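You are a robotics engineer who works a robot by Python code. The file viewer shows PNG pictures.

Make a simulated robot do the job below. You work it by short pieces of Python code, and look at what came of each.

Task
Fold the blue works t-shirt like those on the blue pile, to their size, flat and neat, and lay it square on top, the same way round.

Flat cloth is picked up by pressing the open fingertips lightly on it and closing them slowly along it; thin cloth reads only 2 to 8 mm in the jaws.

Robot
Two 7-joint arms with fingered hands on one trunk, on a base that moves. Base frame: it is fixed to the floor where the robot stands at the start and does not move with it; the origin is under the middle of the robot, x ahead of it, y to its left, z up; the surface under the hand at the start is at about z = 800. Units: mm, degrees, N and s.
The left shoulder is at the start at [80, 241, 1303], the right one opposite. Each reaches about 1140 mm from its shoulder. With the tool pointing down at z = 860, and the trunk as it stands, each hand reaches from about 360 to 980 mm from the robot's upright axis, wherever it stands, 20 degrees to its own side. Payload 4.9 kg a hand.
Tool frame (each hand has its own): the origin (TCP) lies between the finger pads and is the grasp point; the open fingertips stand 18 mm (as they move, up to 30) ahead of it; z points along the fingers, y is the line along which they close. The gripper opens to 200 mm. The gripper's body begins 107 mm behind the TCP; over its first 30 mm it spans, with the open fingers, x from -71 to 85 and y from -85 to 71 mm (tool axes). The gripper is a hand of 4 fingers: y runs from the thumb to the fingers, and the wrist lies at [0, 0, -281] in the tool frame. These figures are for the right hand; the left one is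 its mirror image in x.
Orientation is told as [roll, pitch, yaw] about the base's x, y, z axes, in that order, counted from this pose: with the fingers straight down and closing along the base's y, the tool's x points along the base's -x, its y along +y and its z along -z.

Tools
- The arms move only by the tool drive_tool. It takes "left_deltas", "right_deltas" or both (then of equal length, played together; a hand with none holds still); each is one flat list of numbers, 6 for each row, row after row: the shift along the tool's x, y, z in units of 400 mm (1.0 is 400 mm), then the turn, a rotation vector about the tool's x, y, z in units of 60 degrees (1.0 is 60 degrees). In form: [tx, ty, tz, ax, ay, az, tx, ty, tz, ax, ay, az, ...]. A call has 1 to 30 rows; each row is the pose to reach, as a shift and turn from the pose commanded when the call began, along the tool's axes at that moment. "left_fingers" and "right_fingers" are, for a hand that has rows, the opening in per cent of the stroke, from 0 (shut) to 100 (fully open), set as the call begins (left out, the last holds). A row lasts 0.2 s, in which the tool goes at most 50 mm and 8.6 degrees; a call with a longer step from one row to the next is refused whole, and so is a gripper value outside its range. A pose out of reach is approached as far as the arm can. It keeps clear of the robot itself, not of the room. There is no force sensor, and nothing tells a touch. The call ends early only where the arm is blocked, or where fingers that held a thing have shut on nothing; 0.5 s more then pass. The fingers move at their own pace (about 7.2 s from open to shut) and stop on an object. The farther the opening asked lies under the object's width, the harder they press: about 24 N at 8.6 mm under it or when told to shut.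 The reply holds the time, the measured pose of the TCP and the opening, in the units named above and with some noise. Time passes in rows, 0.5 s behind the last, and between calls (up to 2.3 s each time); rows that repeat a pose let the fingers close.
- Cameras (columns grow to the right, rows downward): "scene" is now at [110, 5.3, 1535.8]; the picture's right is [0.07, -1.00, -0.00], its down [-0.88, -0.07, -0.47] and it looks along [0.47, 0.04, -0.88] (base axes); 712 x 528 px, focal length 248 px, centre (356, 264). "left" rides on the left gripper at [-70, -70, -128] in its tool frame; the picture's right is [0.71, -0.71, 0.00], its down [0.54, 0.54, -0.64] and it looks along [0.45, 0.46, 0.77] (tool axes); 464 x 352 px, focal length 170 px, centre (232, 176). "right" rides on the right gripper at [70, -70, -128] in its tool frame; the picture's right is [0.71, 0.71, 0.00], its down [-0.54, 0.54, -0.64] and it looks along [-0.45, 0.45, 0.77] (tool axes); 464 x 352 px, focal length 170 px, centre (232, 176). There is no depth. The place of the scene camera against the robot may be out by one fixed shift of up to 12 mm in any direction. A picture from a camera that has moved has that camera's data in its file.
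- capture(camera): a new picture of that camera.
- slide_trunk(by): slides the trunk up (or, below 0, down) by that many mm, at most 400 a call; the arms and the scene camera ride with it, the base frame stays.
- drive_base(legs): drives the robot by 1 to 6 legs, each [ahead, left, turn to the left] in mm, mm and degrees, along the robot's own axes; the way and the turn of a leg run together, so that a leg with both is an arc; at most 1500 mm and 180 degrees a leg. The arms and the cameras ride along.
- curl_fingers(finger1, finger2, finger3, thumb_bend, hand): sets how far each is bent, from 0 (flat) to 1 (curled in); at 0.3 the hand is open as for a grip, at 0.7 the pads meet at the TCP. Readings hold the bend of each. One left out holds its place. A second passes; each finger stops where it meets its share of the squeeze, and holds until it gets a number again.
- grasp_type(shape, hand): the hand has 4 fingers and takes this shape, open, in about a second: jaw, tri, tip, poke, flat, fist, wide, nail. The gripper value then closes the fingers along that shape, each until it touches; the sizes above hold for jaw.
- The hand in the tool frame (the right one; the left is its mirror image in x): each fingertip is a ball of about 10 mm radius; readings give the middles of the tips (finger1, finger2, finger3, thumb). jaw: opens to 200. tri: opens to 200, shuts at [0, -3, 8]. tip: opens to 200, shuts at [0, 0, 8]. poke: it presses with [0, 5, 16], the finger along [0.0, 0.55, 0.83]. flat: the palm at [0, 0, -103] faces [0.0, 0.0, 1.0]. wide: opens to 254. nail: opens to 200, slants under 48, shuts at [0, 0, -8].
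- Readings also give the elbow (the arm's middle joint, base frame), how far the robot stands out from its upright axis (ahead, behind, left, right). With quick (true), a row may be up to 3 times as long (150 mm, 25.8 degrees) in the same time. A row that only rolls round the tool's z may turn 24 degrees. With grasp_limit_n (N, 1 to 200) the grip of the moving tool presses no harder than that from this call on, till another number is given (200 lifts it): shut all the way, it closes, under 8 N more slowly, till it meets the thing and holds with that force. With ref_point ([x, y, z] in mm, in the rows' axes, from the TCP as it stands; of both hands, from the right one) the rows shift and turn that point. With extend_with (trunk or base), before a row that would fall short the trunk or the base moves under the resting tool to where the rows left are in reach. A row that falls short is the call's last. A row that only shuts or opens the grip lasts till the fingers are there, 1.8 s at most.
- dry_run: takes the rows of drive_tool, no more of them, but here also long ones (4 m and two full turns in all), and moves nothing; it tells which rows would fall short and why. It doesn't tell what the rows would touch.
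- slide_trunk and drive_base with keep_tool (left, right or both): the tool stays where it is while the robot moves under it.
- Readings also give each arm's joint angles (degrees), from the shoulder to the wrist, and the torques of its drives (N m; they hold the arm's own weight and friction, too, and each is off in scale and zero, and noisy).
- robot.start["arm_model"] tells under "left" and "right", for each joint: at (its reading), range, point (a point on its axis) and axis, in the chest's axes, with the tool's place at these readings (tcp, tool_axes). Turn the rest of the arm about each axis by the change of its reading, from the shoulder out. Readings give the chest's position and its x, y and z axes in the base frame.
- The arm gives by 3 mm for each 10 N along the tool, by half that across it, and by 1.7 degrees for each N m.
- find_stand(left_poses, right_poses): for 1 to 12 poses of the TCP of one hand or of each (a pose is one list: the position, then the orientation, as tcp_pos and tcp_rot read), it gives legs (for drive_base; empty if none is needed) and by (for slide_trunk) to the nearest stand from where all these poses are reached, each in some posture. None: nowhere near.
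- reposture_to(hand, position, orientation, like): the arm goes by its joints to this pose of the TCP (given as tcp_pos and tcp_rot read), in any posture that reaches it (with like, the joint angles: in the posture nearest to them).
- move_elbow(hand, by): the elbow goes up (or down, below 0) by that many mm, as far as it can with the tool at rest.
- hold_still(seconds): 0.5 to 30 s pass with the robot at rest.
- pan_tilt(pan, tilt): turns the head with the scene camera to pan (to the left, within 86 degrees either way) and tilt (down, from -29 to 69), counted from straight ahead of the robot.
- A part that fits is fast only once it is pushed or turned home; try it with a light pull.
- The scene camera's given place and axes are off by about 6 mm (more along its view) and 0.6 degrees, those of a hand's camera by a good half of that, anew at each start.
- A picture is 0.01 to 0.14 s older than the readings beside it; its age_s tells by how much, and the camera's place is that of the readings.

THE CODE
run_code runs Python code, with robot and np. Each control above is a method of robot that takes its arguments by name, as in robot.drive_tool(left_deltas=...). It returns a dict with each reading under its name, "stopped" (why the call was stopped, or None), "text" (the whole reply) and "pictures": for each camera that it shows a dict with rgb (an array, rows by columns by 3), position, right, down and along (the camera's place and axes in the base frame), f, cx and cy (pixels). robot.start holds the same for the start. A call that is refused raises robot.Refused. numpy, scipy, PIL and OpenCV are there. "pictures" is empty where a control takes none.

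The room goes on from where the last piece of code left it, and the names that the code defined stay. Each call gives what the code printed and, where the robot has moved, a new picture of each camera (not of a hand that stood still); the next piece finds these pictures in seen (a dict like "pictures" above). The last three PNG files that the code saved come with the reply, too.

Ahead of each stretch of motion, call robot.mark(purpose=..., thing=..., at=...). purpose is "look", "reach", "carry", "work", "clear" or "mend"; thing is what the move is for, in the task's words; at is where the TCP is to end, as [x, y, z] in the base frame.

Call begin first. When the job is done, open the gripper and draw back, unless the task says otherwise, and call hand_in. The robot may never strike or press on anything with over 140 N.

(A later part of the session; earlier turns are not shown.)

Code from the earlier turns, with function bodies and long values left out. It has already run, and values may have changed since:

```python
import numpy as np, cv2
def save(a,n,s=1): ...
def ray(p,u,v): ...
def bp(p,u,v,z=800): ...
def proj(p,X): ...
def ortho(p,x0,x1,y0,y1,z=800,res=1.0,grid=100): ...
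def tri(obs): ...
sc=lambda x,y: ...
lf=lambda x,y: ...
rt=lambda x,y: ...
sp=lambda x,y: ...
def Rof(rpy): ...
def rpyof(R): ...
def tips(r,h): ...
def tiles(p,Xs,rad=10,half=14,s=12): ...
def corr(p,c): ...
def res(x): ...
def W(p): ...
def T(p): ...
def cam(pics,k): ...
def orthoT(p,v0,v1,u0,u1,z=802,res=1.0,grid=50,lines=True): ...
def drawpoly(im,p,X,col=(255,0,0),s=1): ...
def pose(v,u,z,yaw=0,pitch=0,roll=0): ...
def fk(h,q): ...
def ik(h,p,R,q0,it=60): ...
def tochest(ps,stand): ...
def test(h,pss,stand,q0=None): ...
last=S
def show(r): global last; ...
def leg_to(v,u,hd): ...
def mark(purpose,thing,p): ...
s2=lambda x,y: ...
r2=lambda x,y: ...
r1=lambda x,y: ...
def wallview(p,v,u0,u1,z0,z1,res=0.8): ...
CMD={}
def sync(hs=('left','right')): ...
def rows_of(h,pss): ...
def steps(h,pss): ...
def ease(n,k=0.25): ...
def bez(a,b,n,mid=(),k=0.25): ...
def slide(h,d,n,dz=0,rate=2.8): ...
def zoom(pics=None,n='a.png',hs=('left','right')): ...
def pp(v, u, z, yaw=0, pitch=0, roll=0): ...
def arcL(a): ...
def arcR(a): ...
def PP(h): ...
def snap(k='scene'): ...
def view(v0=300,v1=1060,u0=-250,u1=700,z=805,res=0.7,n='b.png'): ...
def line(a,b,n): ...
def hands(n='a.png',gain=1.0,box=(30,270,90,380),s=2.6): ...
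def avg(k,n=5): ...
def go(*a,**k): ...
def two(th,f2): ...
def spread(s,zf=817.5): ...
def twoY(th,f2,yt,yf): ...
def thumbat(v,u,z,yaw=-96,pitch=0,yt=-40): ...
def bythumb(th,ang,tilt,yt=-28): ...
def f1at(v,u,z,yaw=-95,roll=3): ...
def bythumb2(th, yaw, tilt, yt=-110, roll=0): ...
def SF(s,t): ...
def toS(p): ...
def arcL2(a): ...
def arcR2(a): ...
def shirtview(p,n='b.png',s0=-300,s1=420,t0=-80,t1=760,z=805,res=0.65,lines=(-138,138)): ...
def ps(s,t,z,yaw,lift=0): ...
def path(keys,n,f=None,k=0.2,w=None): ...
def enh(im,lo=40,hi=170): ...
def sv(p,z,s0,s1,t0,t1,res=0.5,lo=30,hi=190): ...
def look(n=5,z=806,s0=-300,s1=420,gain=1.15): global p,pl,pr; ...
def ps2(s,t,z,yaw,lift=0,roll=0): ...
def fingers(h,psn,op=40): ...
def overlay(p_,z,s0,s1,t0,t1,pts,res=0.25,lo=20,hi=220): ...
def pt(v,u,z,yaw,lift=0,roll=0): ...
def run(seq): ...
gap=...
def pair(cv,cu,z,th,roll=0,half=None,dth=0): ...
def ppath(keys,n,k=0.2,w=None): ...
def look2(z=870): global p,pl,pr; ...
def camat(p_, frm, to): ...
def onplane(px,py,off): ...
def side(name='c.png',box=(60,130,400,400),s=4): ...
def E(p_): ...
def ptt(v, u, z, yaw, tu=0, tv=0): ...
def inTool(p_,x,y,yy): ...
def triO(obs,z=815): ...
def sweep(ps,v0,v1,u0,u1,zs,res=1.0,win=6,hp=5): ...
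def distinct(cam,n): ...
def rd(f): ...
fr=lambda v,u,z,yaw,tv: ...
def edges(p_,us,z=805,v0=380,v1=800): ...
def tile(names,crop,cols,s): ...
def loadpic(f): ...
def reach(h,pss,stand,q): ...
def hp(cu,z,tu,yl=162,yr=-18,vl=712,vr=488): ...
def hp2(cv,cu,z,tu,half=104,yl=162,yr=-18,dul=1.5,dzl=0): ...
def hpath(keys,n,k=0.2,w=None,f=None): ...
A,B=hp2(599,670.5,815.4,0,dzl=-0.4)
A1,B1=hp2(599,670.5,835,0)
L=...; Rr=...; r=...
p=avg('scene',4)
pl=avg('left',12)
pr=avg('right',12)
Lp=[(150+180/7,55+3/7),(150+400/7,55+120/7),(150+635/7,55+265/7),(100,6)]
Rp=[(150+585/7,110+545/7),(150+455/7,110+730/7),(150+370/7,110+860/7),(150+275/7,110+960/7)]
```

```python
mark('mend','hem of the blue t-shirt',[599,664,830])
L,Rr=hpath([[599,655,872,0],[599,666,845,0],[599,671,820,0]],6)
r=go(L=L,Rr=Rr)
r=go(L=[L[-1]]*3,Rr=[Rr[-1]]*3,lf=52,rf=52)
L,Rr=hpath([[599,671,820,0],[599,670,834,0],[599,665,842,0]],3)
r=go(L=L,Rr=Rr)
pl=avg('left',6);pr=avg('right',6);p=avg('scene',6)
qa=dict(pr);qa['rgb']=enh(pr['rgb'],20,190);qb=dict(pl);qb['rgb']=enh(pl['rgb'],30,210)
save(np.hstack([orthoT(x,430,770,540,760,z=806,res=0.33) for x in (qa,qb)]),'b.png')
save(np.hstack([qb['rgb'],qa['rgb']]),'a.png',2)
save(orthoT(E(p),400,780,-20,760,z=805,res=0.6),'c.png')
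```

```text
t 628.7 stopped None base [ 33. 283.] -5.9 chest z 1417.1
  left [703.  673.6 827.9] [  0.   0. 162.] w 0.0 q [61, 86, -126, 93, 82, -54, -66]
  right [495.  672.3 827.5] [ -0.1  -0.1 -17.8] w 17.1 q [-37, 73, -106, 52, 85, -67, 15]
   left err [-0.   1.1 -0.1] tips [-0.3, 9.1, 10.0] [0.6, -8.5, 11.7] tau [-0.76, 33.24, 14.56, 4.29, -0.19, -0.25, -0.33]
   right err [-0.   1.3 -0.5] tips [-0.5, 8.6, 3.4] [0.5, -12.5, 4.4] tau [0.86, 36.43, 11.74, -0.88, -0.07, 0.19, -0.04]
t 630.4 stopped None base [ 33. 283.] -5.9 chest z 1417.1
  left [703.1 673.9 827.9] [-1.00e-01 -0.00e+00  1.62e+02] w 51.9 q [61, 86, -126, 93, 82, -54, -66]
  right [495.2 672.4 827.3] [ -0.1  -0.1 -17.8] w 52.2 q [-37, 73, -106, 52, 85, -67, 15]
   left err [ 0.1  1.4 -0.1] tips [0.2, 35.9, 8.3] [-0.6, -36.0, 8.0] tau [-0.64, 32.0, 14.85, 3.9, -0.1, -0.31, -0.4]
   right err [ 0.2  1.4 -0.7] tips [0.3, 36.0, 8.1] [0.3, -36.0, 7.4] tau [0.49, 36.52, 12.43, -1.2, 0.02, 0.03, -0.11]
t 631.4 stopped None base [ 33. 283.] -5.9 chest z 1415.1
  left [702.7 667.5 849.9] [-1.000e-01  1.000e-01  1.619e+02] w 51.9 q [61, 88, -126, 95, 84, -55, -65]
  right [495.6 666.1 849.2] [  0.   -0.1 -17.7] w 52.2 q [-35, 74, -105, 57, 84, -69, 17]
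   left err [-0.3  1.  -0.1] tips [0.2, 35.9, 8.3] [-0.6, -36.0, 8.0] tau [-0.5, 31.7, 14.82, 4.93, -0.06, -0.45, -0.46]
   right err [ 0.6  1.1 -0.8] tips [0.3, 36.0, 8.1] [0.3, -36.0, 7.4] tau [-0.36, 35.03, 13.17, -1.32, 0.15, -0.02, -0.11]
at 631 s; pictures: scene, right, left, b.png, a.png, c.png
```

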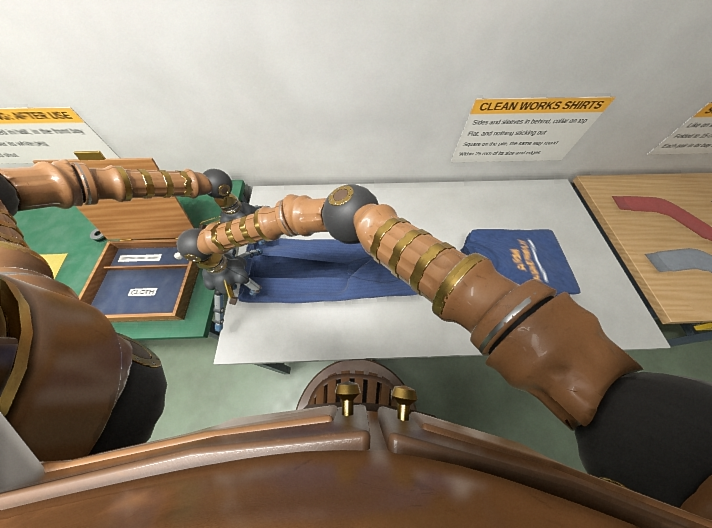

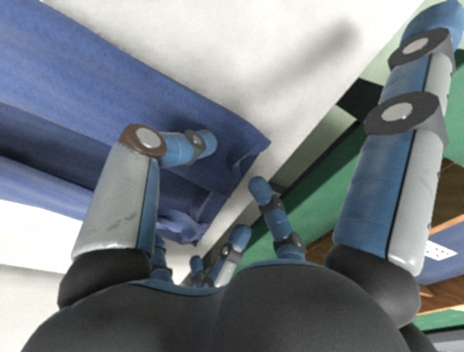

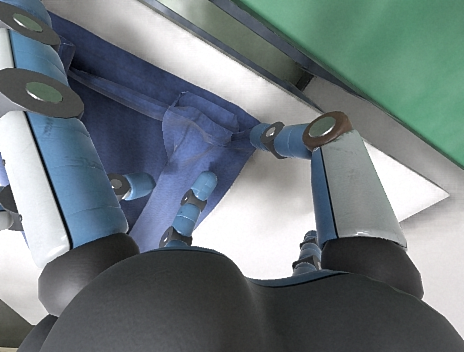

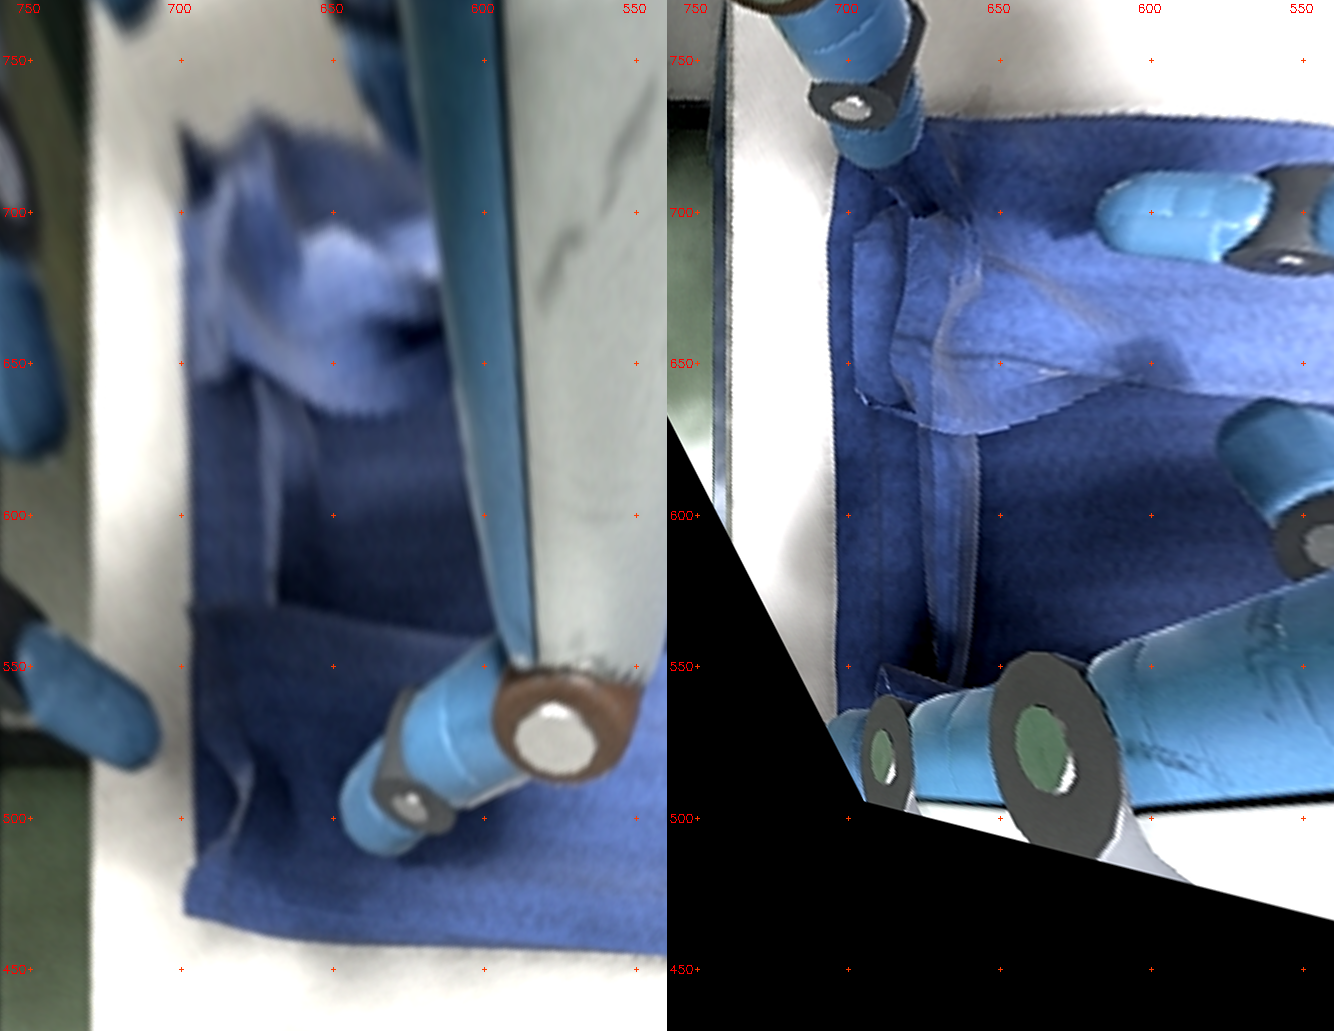

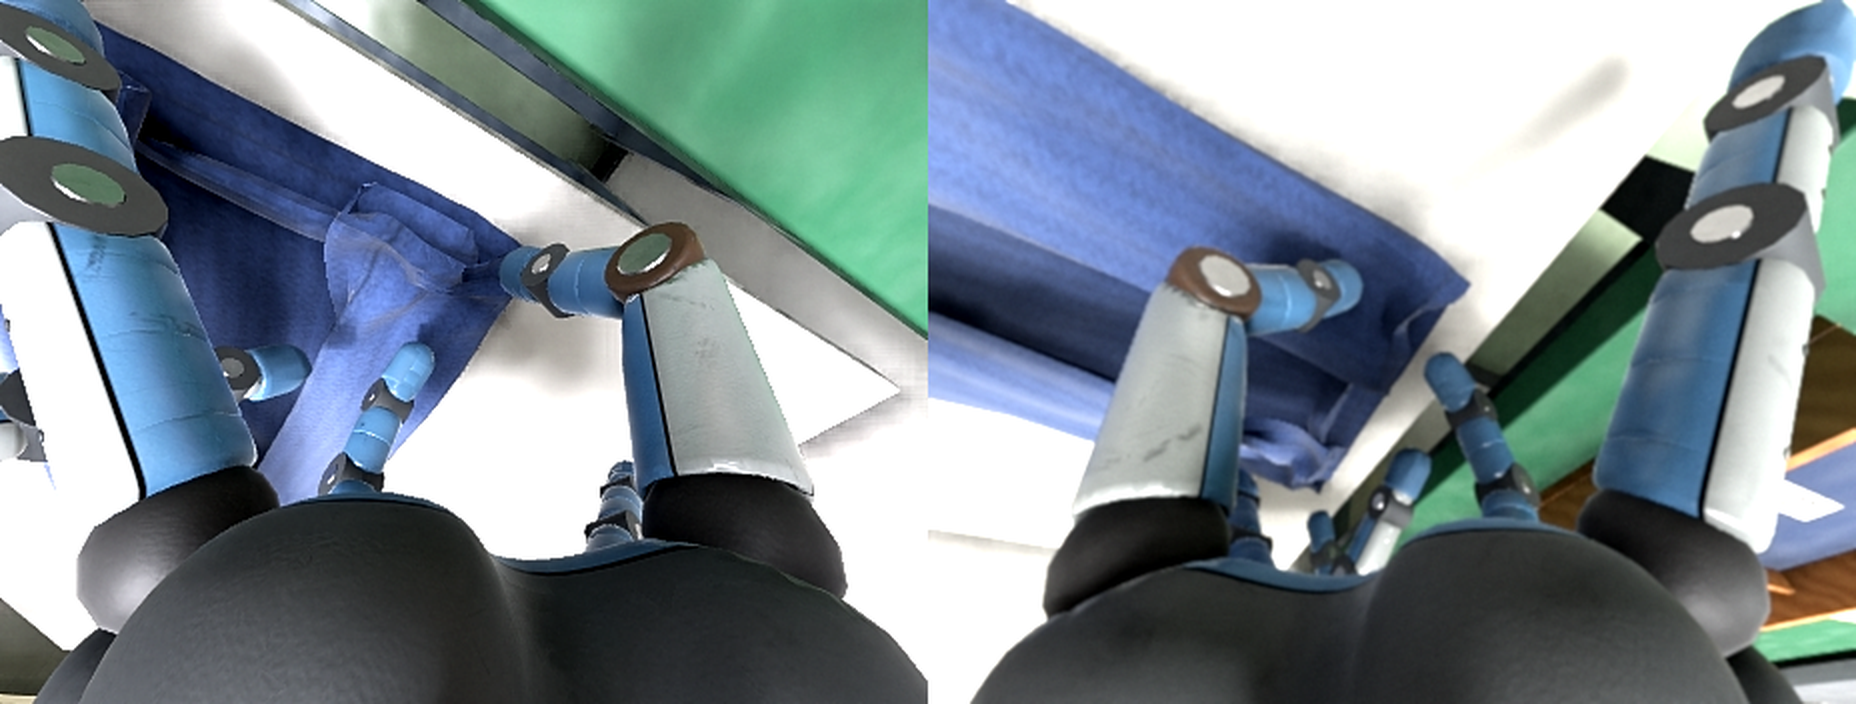

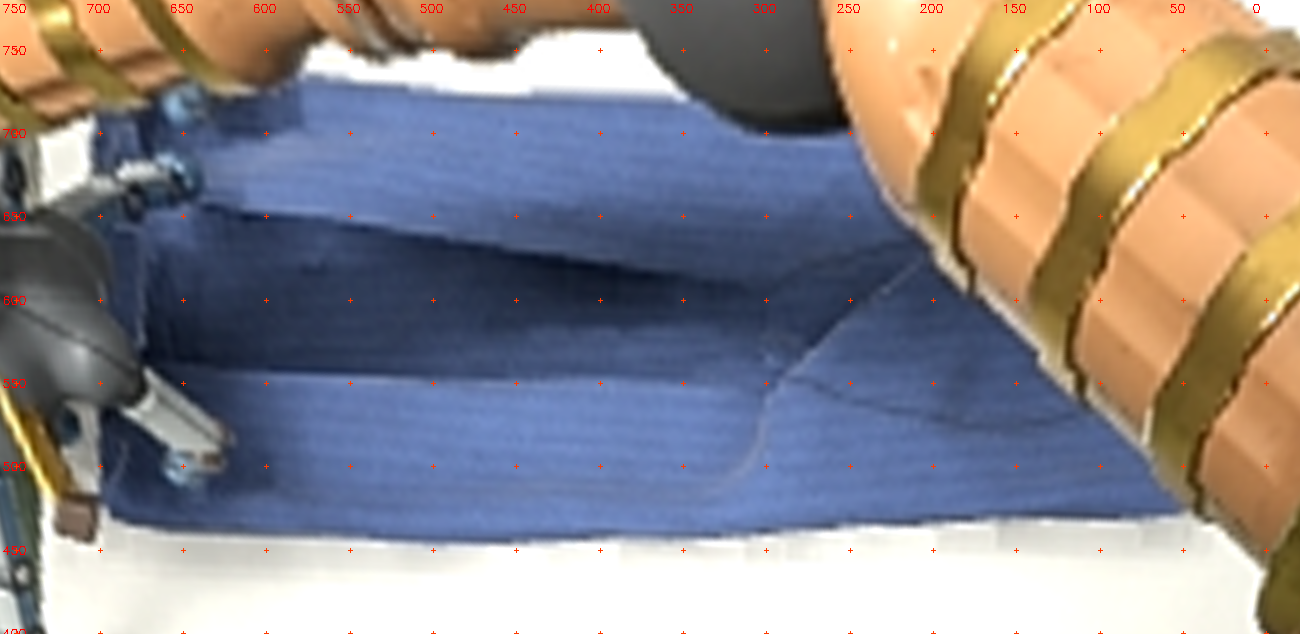

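```python
mark('reach','hem of the blue t-shirt',[599,661,814])
A,B=hp2(598,660,814.2,-2,dul=3.5,dzl=-1.0)
r=go(L=bez(CMD['left'],A,5,k=0.35),Rr=bez(CMD['right'],B,5,k=0.35))
if not r['stopped']:
    A2,B2=hp2(598,650,814.6,-2,dul=3.5,dzl=-0.6)
    r=go(L=line(A,A2,7)+[A2]*3,Rr=line(B,B2,7)+[B2]*3,lf=0,rf=0)
    mark('work','hem of the blue t-shirt',[598,636,872])
    A3,B3=hp2(598,636,872,0,dul=3.5)
    r=go(L=bez(A2,A3,6,[[702,653,850]]),Rr=bez(B2,B3,6,[[494,650,850]]))
pl=avg('left',4);pr=avg('right',4);p=avg('scene',4)
save(np.hstack([enh(pl['rgb'],20,210),enh(pr['rgb'],10,190)]),'a.png',2)
save(enh(p['rgb'][190:340,160:440],10,190),'b.png',5)
```

```text
t 632.9 stopped None base [ 33. 283.] -5.9 chest z 1416.4
  left [701.7 665.1 821.7] [  2.2   0.8 162. ] w 52.0 q [61, 85, -126, 92, 84, -53, -68]
  right [493.9 661.2 821.6] [ -2.2  -0.7 -17.8] w 52.2 q [-38, 73, -107, 52, 86, -69, 15]
   left err [-0.3  1.3  0.5] tips [0.2, 35.9, 8.3] [-0.6, -36.0, 8.0] tau [-1.39, 31.08, 13.76, 3.99, -0.12, -0.3, -0.31]
   right err [-0.1  1.  -0.6] tips [0.3, 36.0, 8.1] [0.3, -36.0, 7.4] tau [-0.05, 36.76, 11.3, -1.12, -0.1, -0.12, 0.12]
t 635.4 stopped None base [ 33. 283.] -5.9 chest z 1416.4
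  left [701.5 654.3 823.8] [  2.2   0.7 161.9] w 0.0 q [61, 85, -126, 93, 83, -53, -67]
  right [494.4 651.3 822.8] [ -2.1  -0.8 -17.8] w 0.0 q [-36, 73, -107, 55, 85, -69, 16]
   left err [-0.5  0.6  1.8] tips [0.2, 12.3, 9.2] [-0.3, -8.8, 8.3] tau [-0.83, 30.68, 12.89, 3.77, -0.44, -0.34, -0.43]
   right err [0.4 1.  0.2] tips [0.5, 11.8, 10.5] [0.5, -10.8, 9.7] tau [0.35, 34.48, 12.32, -0.16, 0.1, -0.06, 0.12]
t 637.2 stopped None base [ 33. 283.] -5.9 chest z 1415.7
  left [701.5 641.1 879.9] [2.000e-01 1.000e-01 1.619e+02] w 0.0 q [60, 90, -124, 99, 84, -56, -62]
  right [494.  637.5 880. ] [ -0.4  -0.1 -17.9] w 0.0 q [-30, 78, -107, 67, 84, -70, 21]
   left err [-0.5  1.6 -0.1] tips [0.2, 12.3, 9.2] [-0.3, -8.8, 8.3] tau [-0.27, 30.91, 15.86, 3.69, -0.08, -0.35, -0.45]
   right err [-0.   1.5  0. ] tips [0.5, 11.8, 10.5] [0.5, -10.8, 9.7] tau [0.11, 34.87, 14.77, -0.8, 0.1, 0.0, -0.05]
at 639 s; pictures: scene, right, left, a.png, b.png
```

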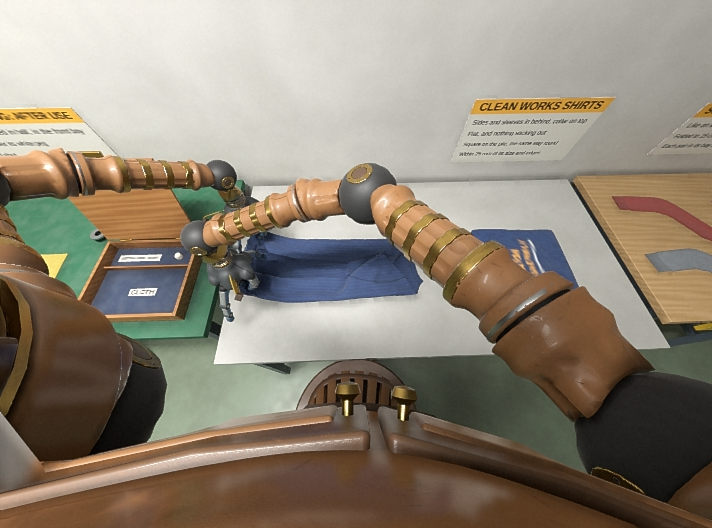

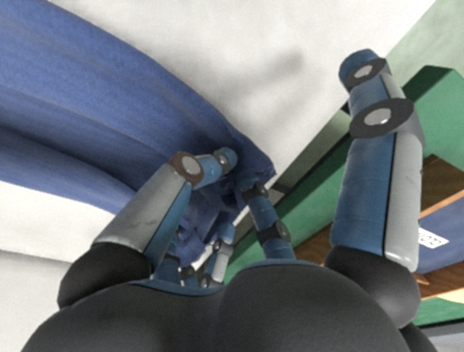

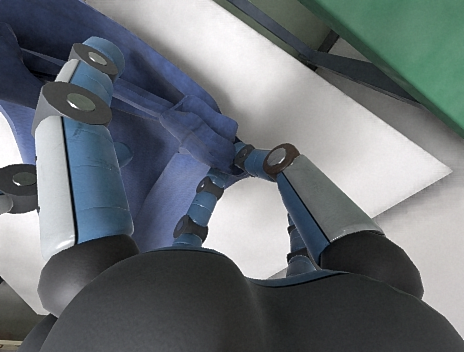

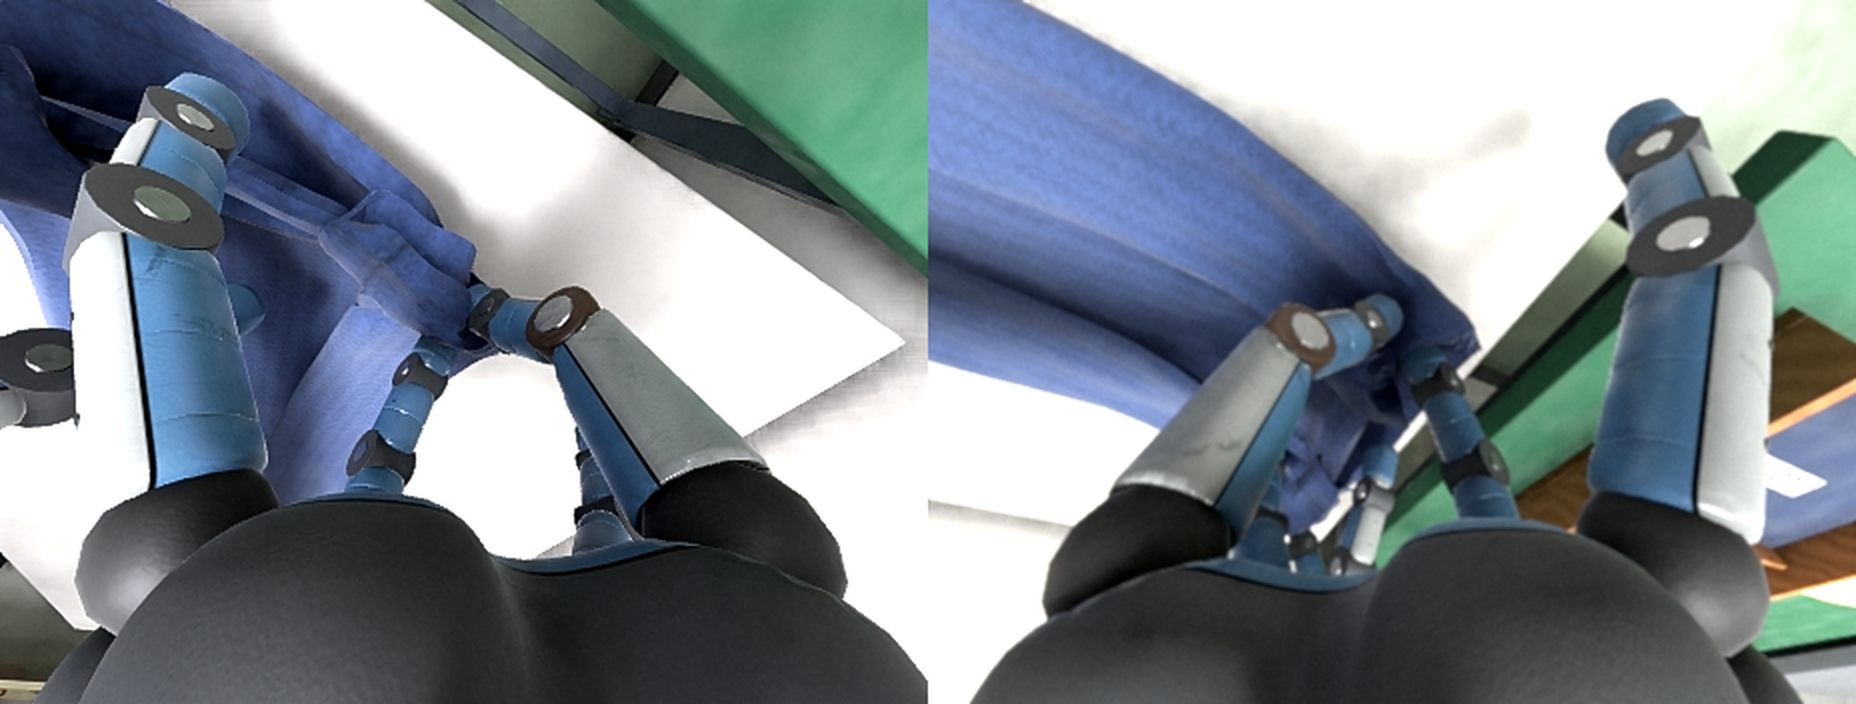

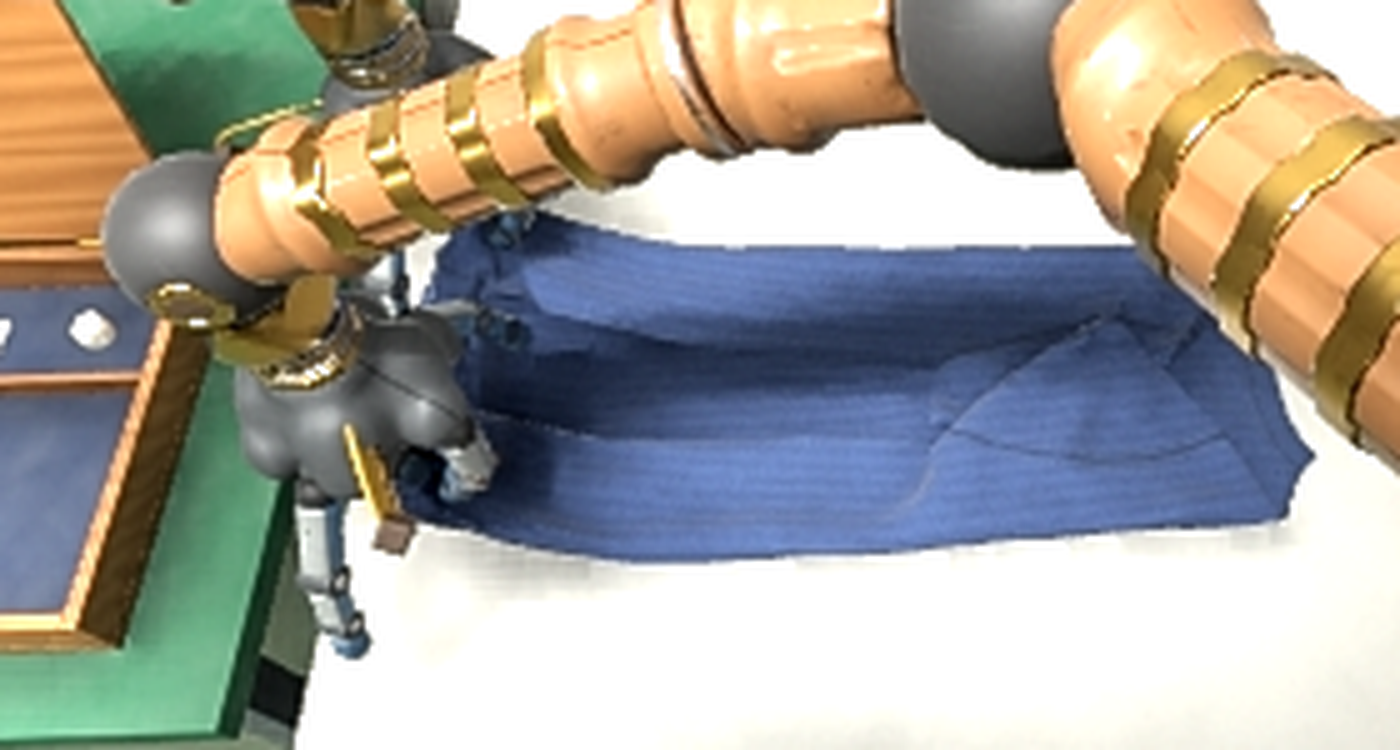

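```python
print('collar tip',T(bp(p,160+1313/5,190+460/5,803)).round(),'near shoulder',T(bp(p,160+1288/5,190+515/5,805)).round())
f3=lambda cv,cu,z,tu,half,dul: hp2(cv,cu,z,tu,half=half,dul=dul)
L,Rr=hpath([[598,636,872,0,104,3.5],[596,555,975,2,105,3],[593,445,1035,5,105,2],[590,330,1035,8,105,1],[589,215,965,11,105,0],[588,135,858,13,105,-2]],26,k=0.15,f=f3)
print(steps('left',L),steps('right',Rr));go(L=L,Rr=Rr,dry=True)
```

```text
collar tip [522.  22. 803.] near shoulder [478.  48. 805.]
(np.float64(32.3), np.float64(0.7)) (np.float64(32.1), np.float64(0.7))
[(np.float64(32.3), np.float64(0.7)), (np.float64(32.1), np.float64(0.7))]
every row is in reach
left fingertips at the last pose, as now bent (base frame): [[603.0, -64.0, 868.0], [685.0, -147.0, 854.0], [780.0, -212.0, 852.0], [698.0, -131.0, 859.0]]
right fingertips at the last pose, as now bent (base frame): [[410.0, 16.0, 868.0], [507.0, -47.0, 858.0], [587.0, -131.0, 853.0], [492.0, -64.0, 855.0]]
at 639 s; pictures: scene
```

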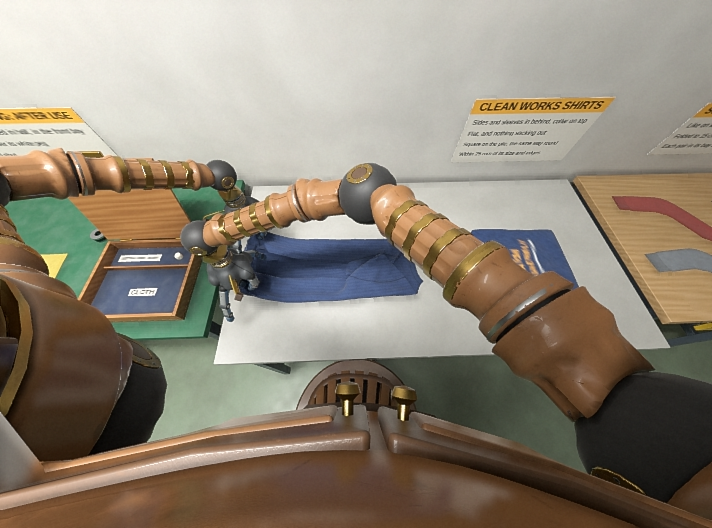

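```python
mark('work','hem of the blue t-shirt',[588,135,858])
r=go(L=L,Rr=Rr)
pl=avg('left',4);pr=avg('right',4);p=avg('scene',6)
save(np.hstack([enh(pl['rgb'],20,210),enh(pr['rgb'],10,190)]),'a.png',2)
save(enh(p['rgb'][200:330,290:450],10,190),'b.png',8)
q=dict(p);q['rgb']=enh(p['rgb'],15,170)
save(orthoT(q,400,780,-20,480,z=810,res=0.45),'c.png')
```

```text
t 645.4 stopped None base [ 33. 283.] -6.1 chest z 1415.5
  left [693.  132.7 866.1] [-12.1  -3.7 162.6] w 0.0 q [-2, 83, -118, 69, 90, -73, -28]
  right [483.4 132.2 867.1] [ 12.3   3.8 -17.4] w 0.0 q [45, 83, -127, 124, 63, -52, 9]
   left err [-0.   1.5  0.3] tips [0.2, 10.6, 9.3] [-0.3, -8.8, 8.3] tau [-0.81, 37.37, 14.84, 2.44, -0.07, -0.72, -0.38]
   right err [ 0.4 -1.   1.3] tips [0.5, 11.8, 10.5] [-0.2, -10.0, 9.4] tau [0.12, 22.21, 13.3, 3.9, 0.19, 0.37, -0.02]
at 646 s; pictures: scene, right, left, a.png, b.png, c.png
```

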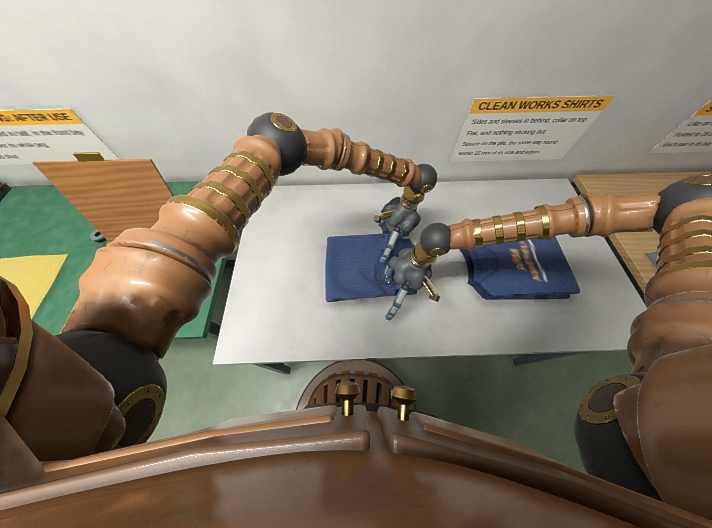

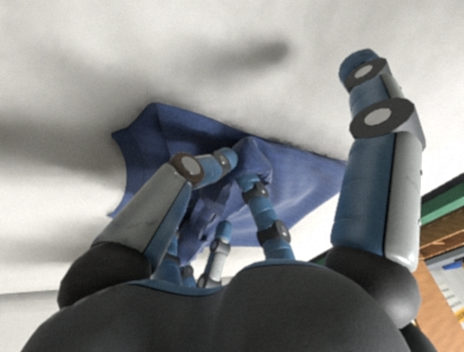

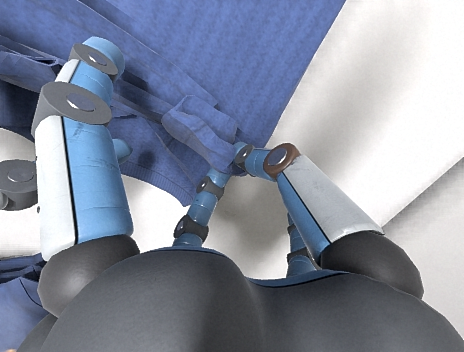

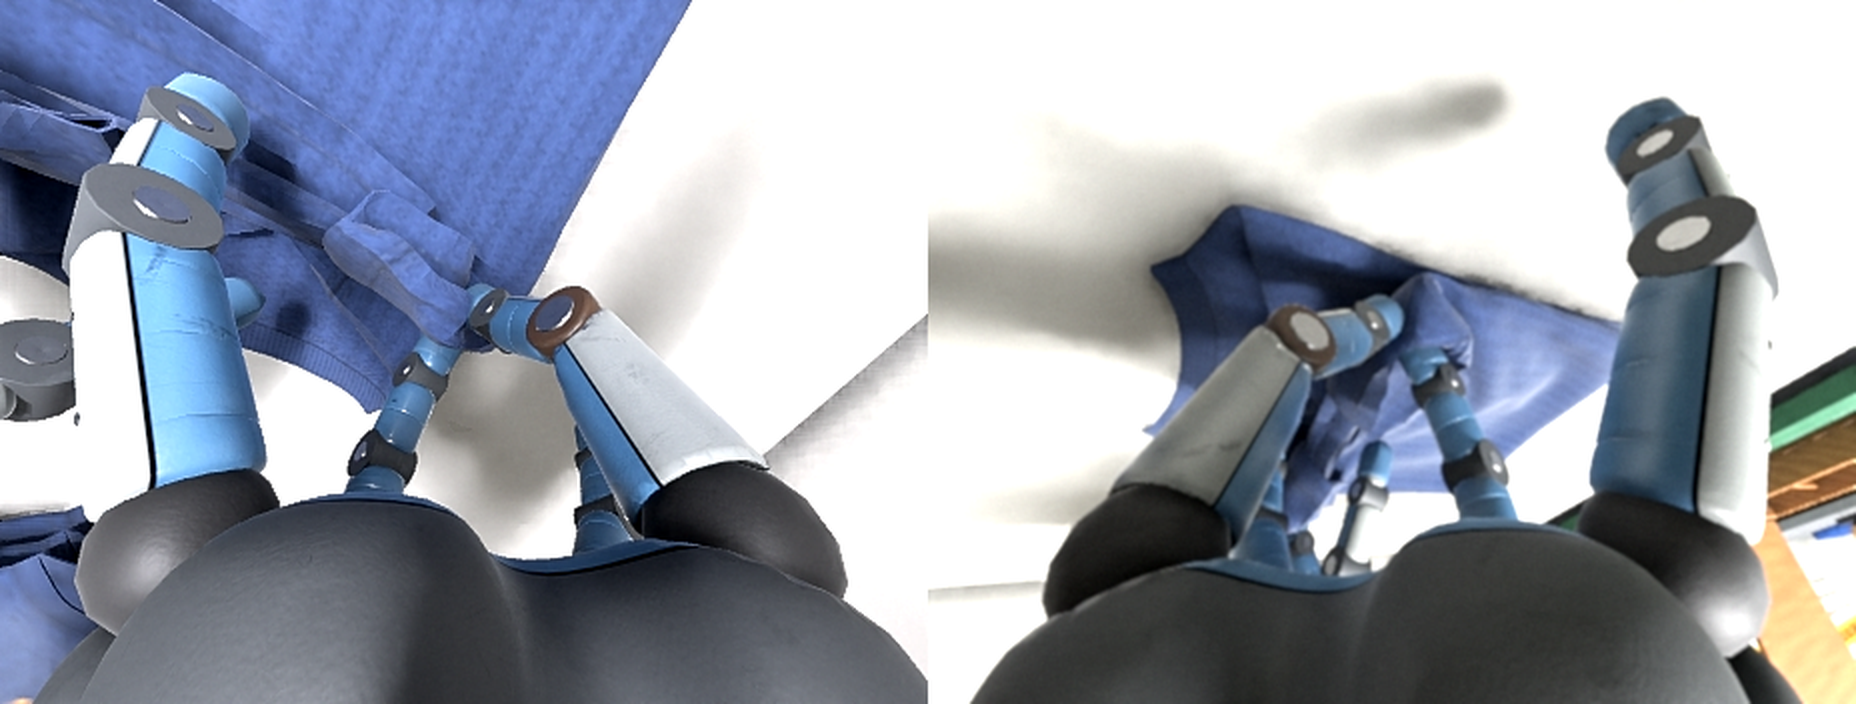

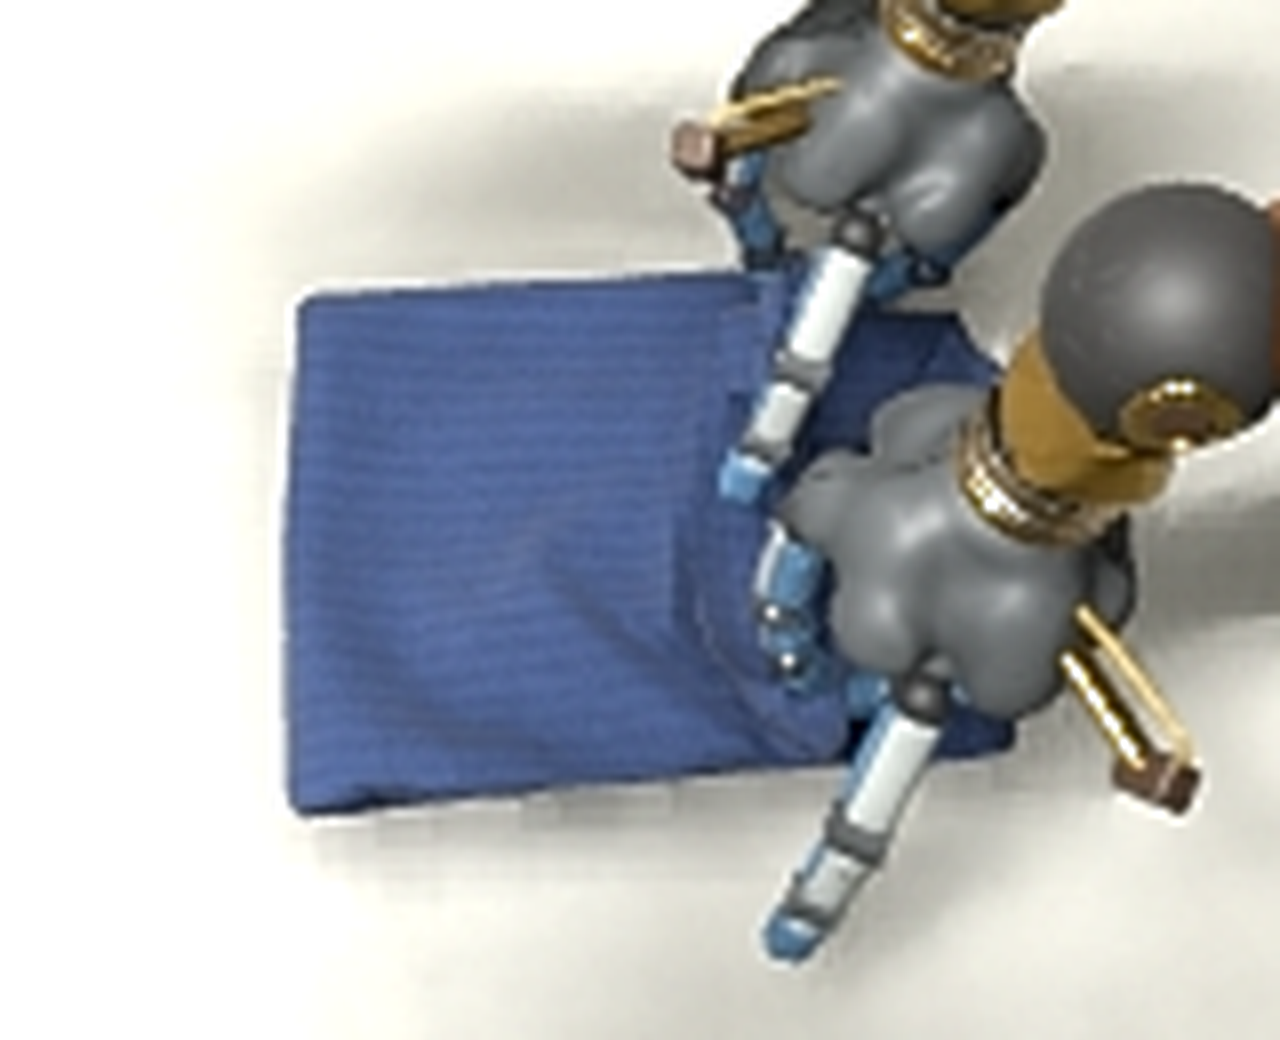

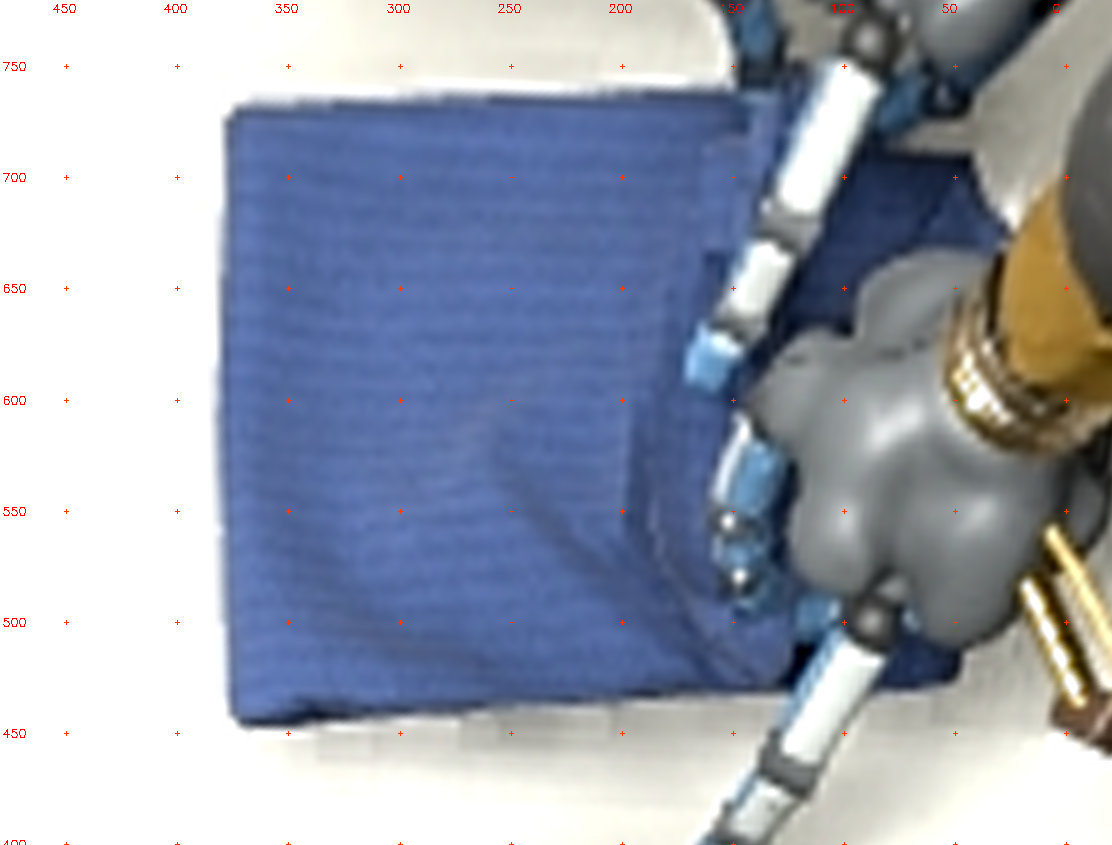

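```python
L,Rr=hpath([[588,135,858,13,105,-2],[588,129,847,9,105,-2],[588,127,839,4,105,-2]],4,f=f3)
r=go(L=L,Rr=Rr)
r=go(L=[L[-1]]*3,Rr=[Rr[-1]]*3,lf=104,rf=104)
pl=avg('left',4);pr=avg('right',4);p=avg('scene',4)
save(np.hstack([enh(pl['rgb'],20,210),enh(pr['rgb'],10,190)]),'a.png',2)
q=dict(p);q['rgb']=enh(p['rgb'],15,170);qb=dict(pl);qb['rgb']=enh(pl['rgb'],20,200)
save(np.hstack([orthoT(x,420,780,0,300,z=825,res=0.36) for x in (q,qb)]),'b.png')
```

```text
t 647.3 stopped None base [ 33. 283.] -5.9 chest z 1416.3
  left [693.1 125.8 847.6] [ -3.9  -1.2 162.2] w 0.0 q [3, 81, -117, 73, 88, -66, -29]
  right [483.  127.7 847.8] [  3.7   1.3 -17.6] w 0.0 q [38, 83, -128, 122, 61, -60, 15]
   left err [0.1 1.4 0.6] tips [0.2, 10.6, 9.3] [-0.3, -8.8, 8.3] tau [-1.15, 35.39, 14.89, 3.7, -0.14, -0.4, -0.37]
   right err [0.  1.3 0.8] tips [0.5, 11.8, 10.5] [-0.2, -10.0, 9.4] tau [0.04, 23.81, 12.78, 3.3, -0.04, 0.18, -0.03]
t 649.2 stopped None base [ 33. 283.] -5.9 chest z 1416.3
  left [693.1 125.6 847.5] [ -3.9  -1.2 162.1] w 104.6 q [3, 81, -117, 73, 88, -66, -29]
  right [483.  127.4 847.8] [  3.7   1.3 -17.6] w 103.4 q [38, 83, -128, 122, 61, -60, 15]
   left err [0.1 1.1 0.5] tips [0.5, 61.7, 8.0] [-0.2, -62.5, 7.7] tau [-0.92, 35.68, 15.19, 3.2, -0.06, -0.59, -0.4]
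   right err [0.  0.9 0.8] tips [-0.3, 60.5, 8.4] [0.3, -61.2, 7.5] tau [0.84, 23.07, 12.53, 3.57, 0.02, 0.31, 0.01]
at 649 s; pictures: scene, right, left, a.png, b.png
```

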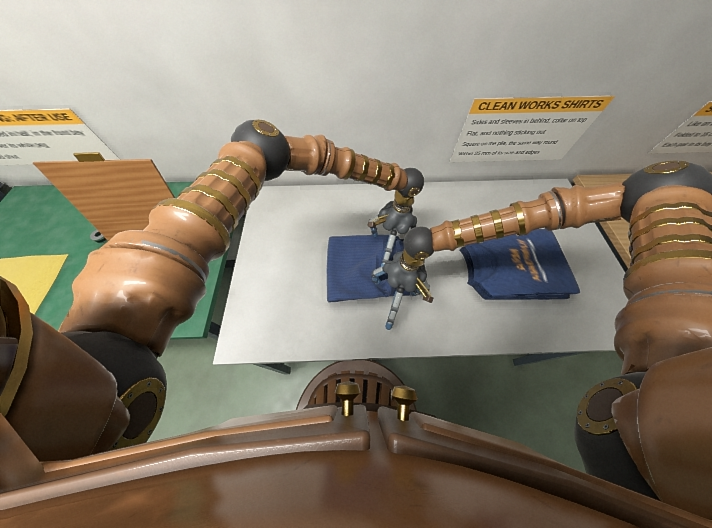

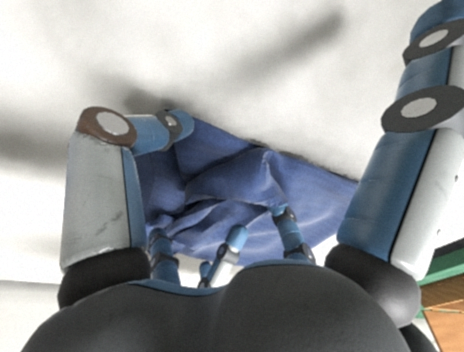

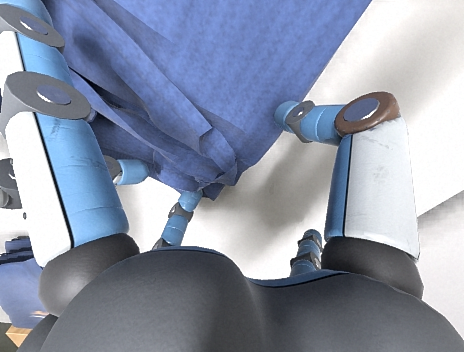

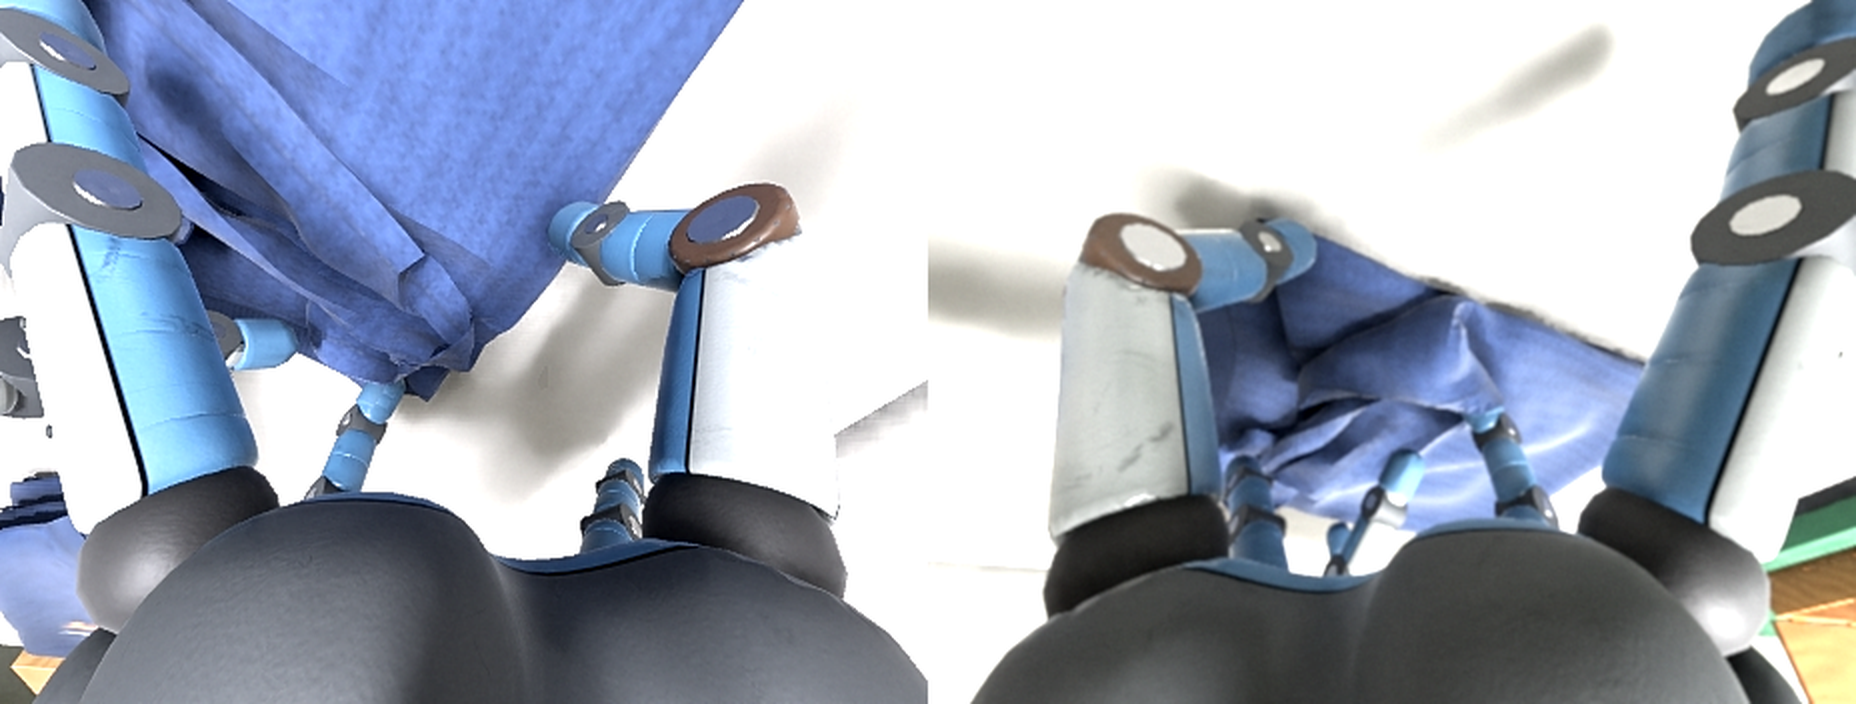

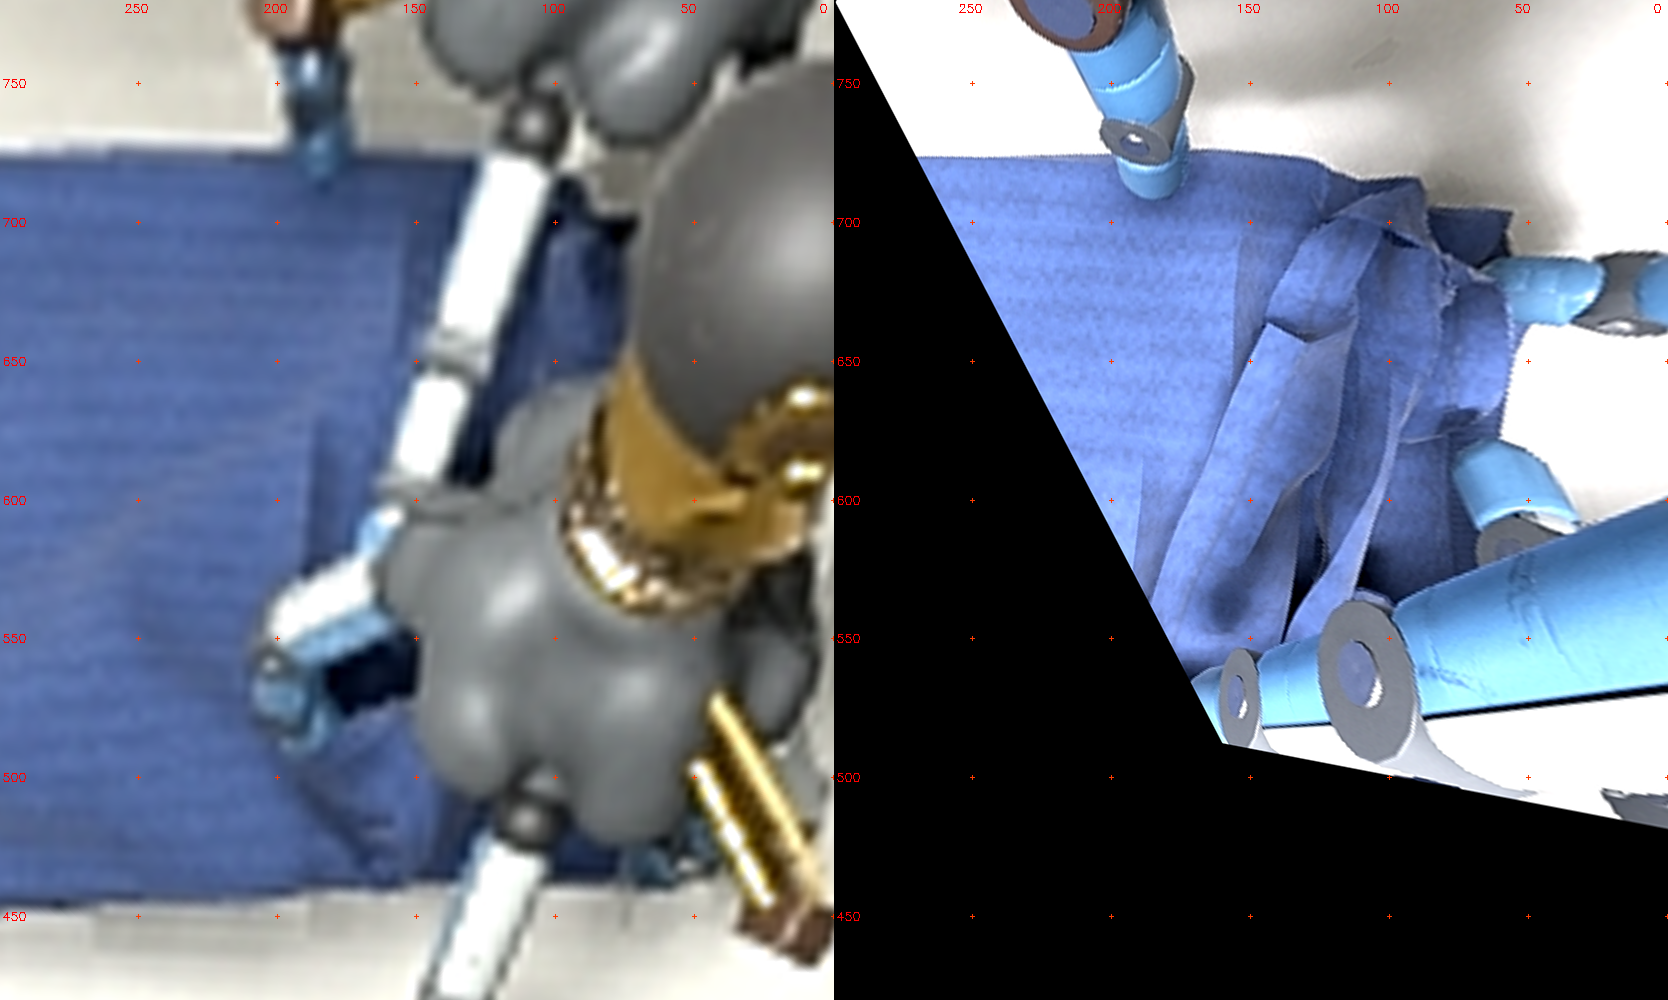

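```python
def f4(vl,vr,cu,z,tu,yl): return ptt(vl,cu-2,z,yl,tu=tu),ptt(vr,cu,z,-18,tu=tu)
K=[[693,483,127,839,4,162],[686,478,130,837,-2,166],[682,476,118,834,-5,168],[680,476,70,832,-5,168],[680,476,22,830,-5,168],[682,476,5,850,-4,166],[690,480,25,900,0,162]]
L,Rr=hpath(K,24,k=0.1,f=f4,w=[0,0.1,0.2,0.45,0.7,0.83,1])
print(steps('left',L),steps('right',Rr),min(gap(a,b,104) for a,b in zip(L,Rr)),gap(CMD['left'],CMD['right'],104))
go(L=L,Rr=Rr,dry=True)
```

```text
(np.float64(15.6), np.float64(2.9)) (np.float64(15.5), np.float64(2.4)) 51.0 54.0
[(np.float64(15.6), np.float64(2.9)), (np.float64(15.5), np.float64(2.4))]
every row is in reach
left fingertips at the last pose, as now bent (base frame): [[537.0, -144.0, 921.0], [608.0, -286.0, 900.0], [758.0, -332.0, 921.0], [688.0, -191.0, 900.0]]
right fingertips at the last pose, as now bent (base frame): [[343.0, -63.0, 922.0], [494.0, -111.0, 901.0], [560.0, -247.0, 916.0], [415.0, -204.0, 901.0]]
at 649 s; pictures: scene
```

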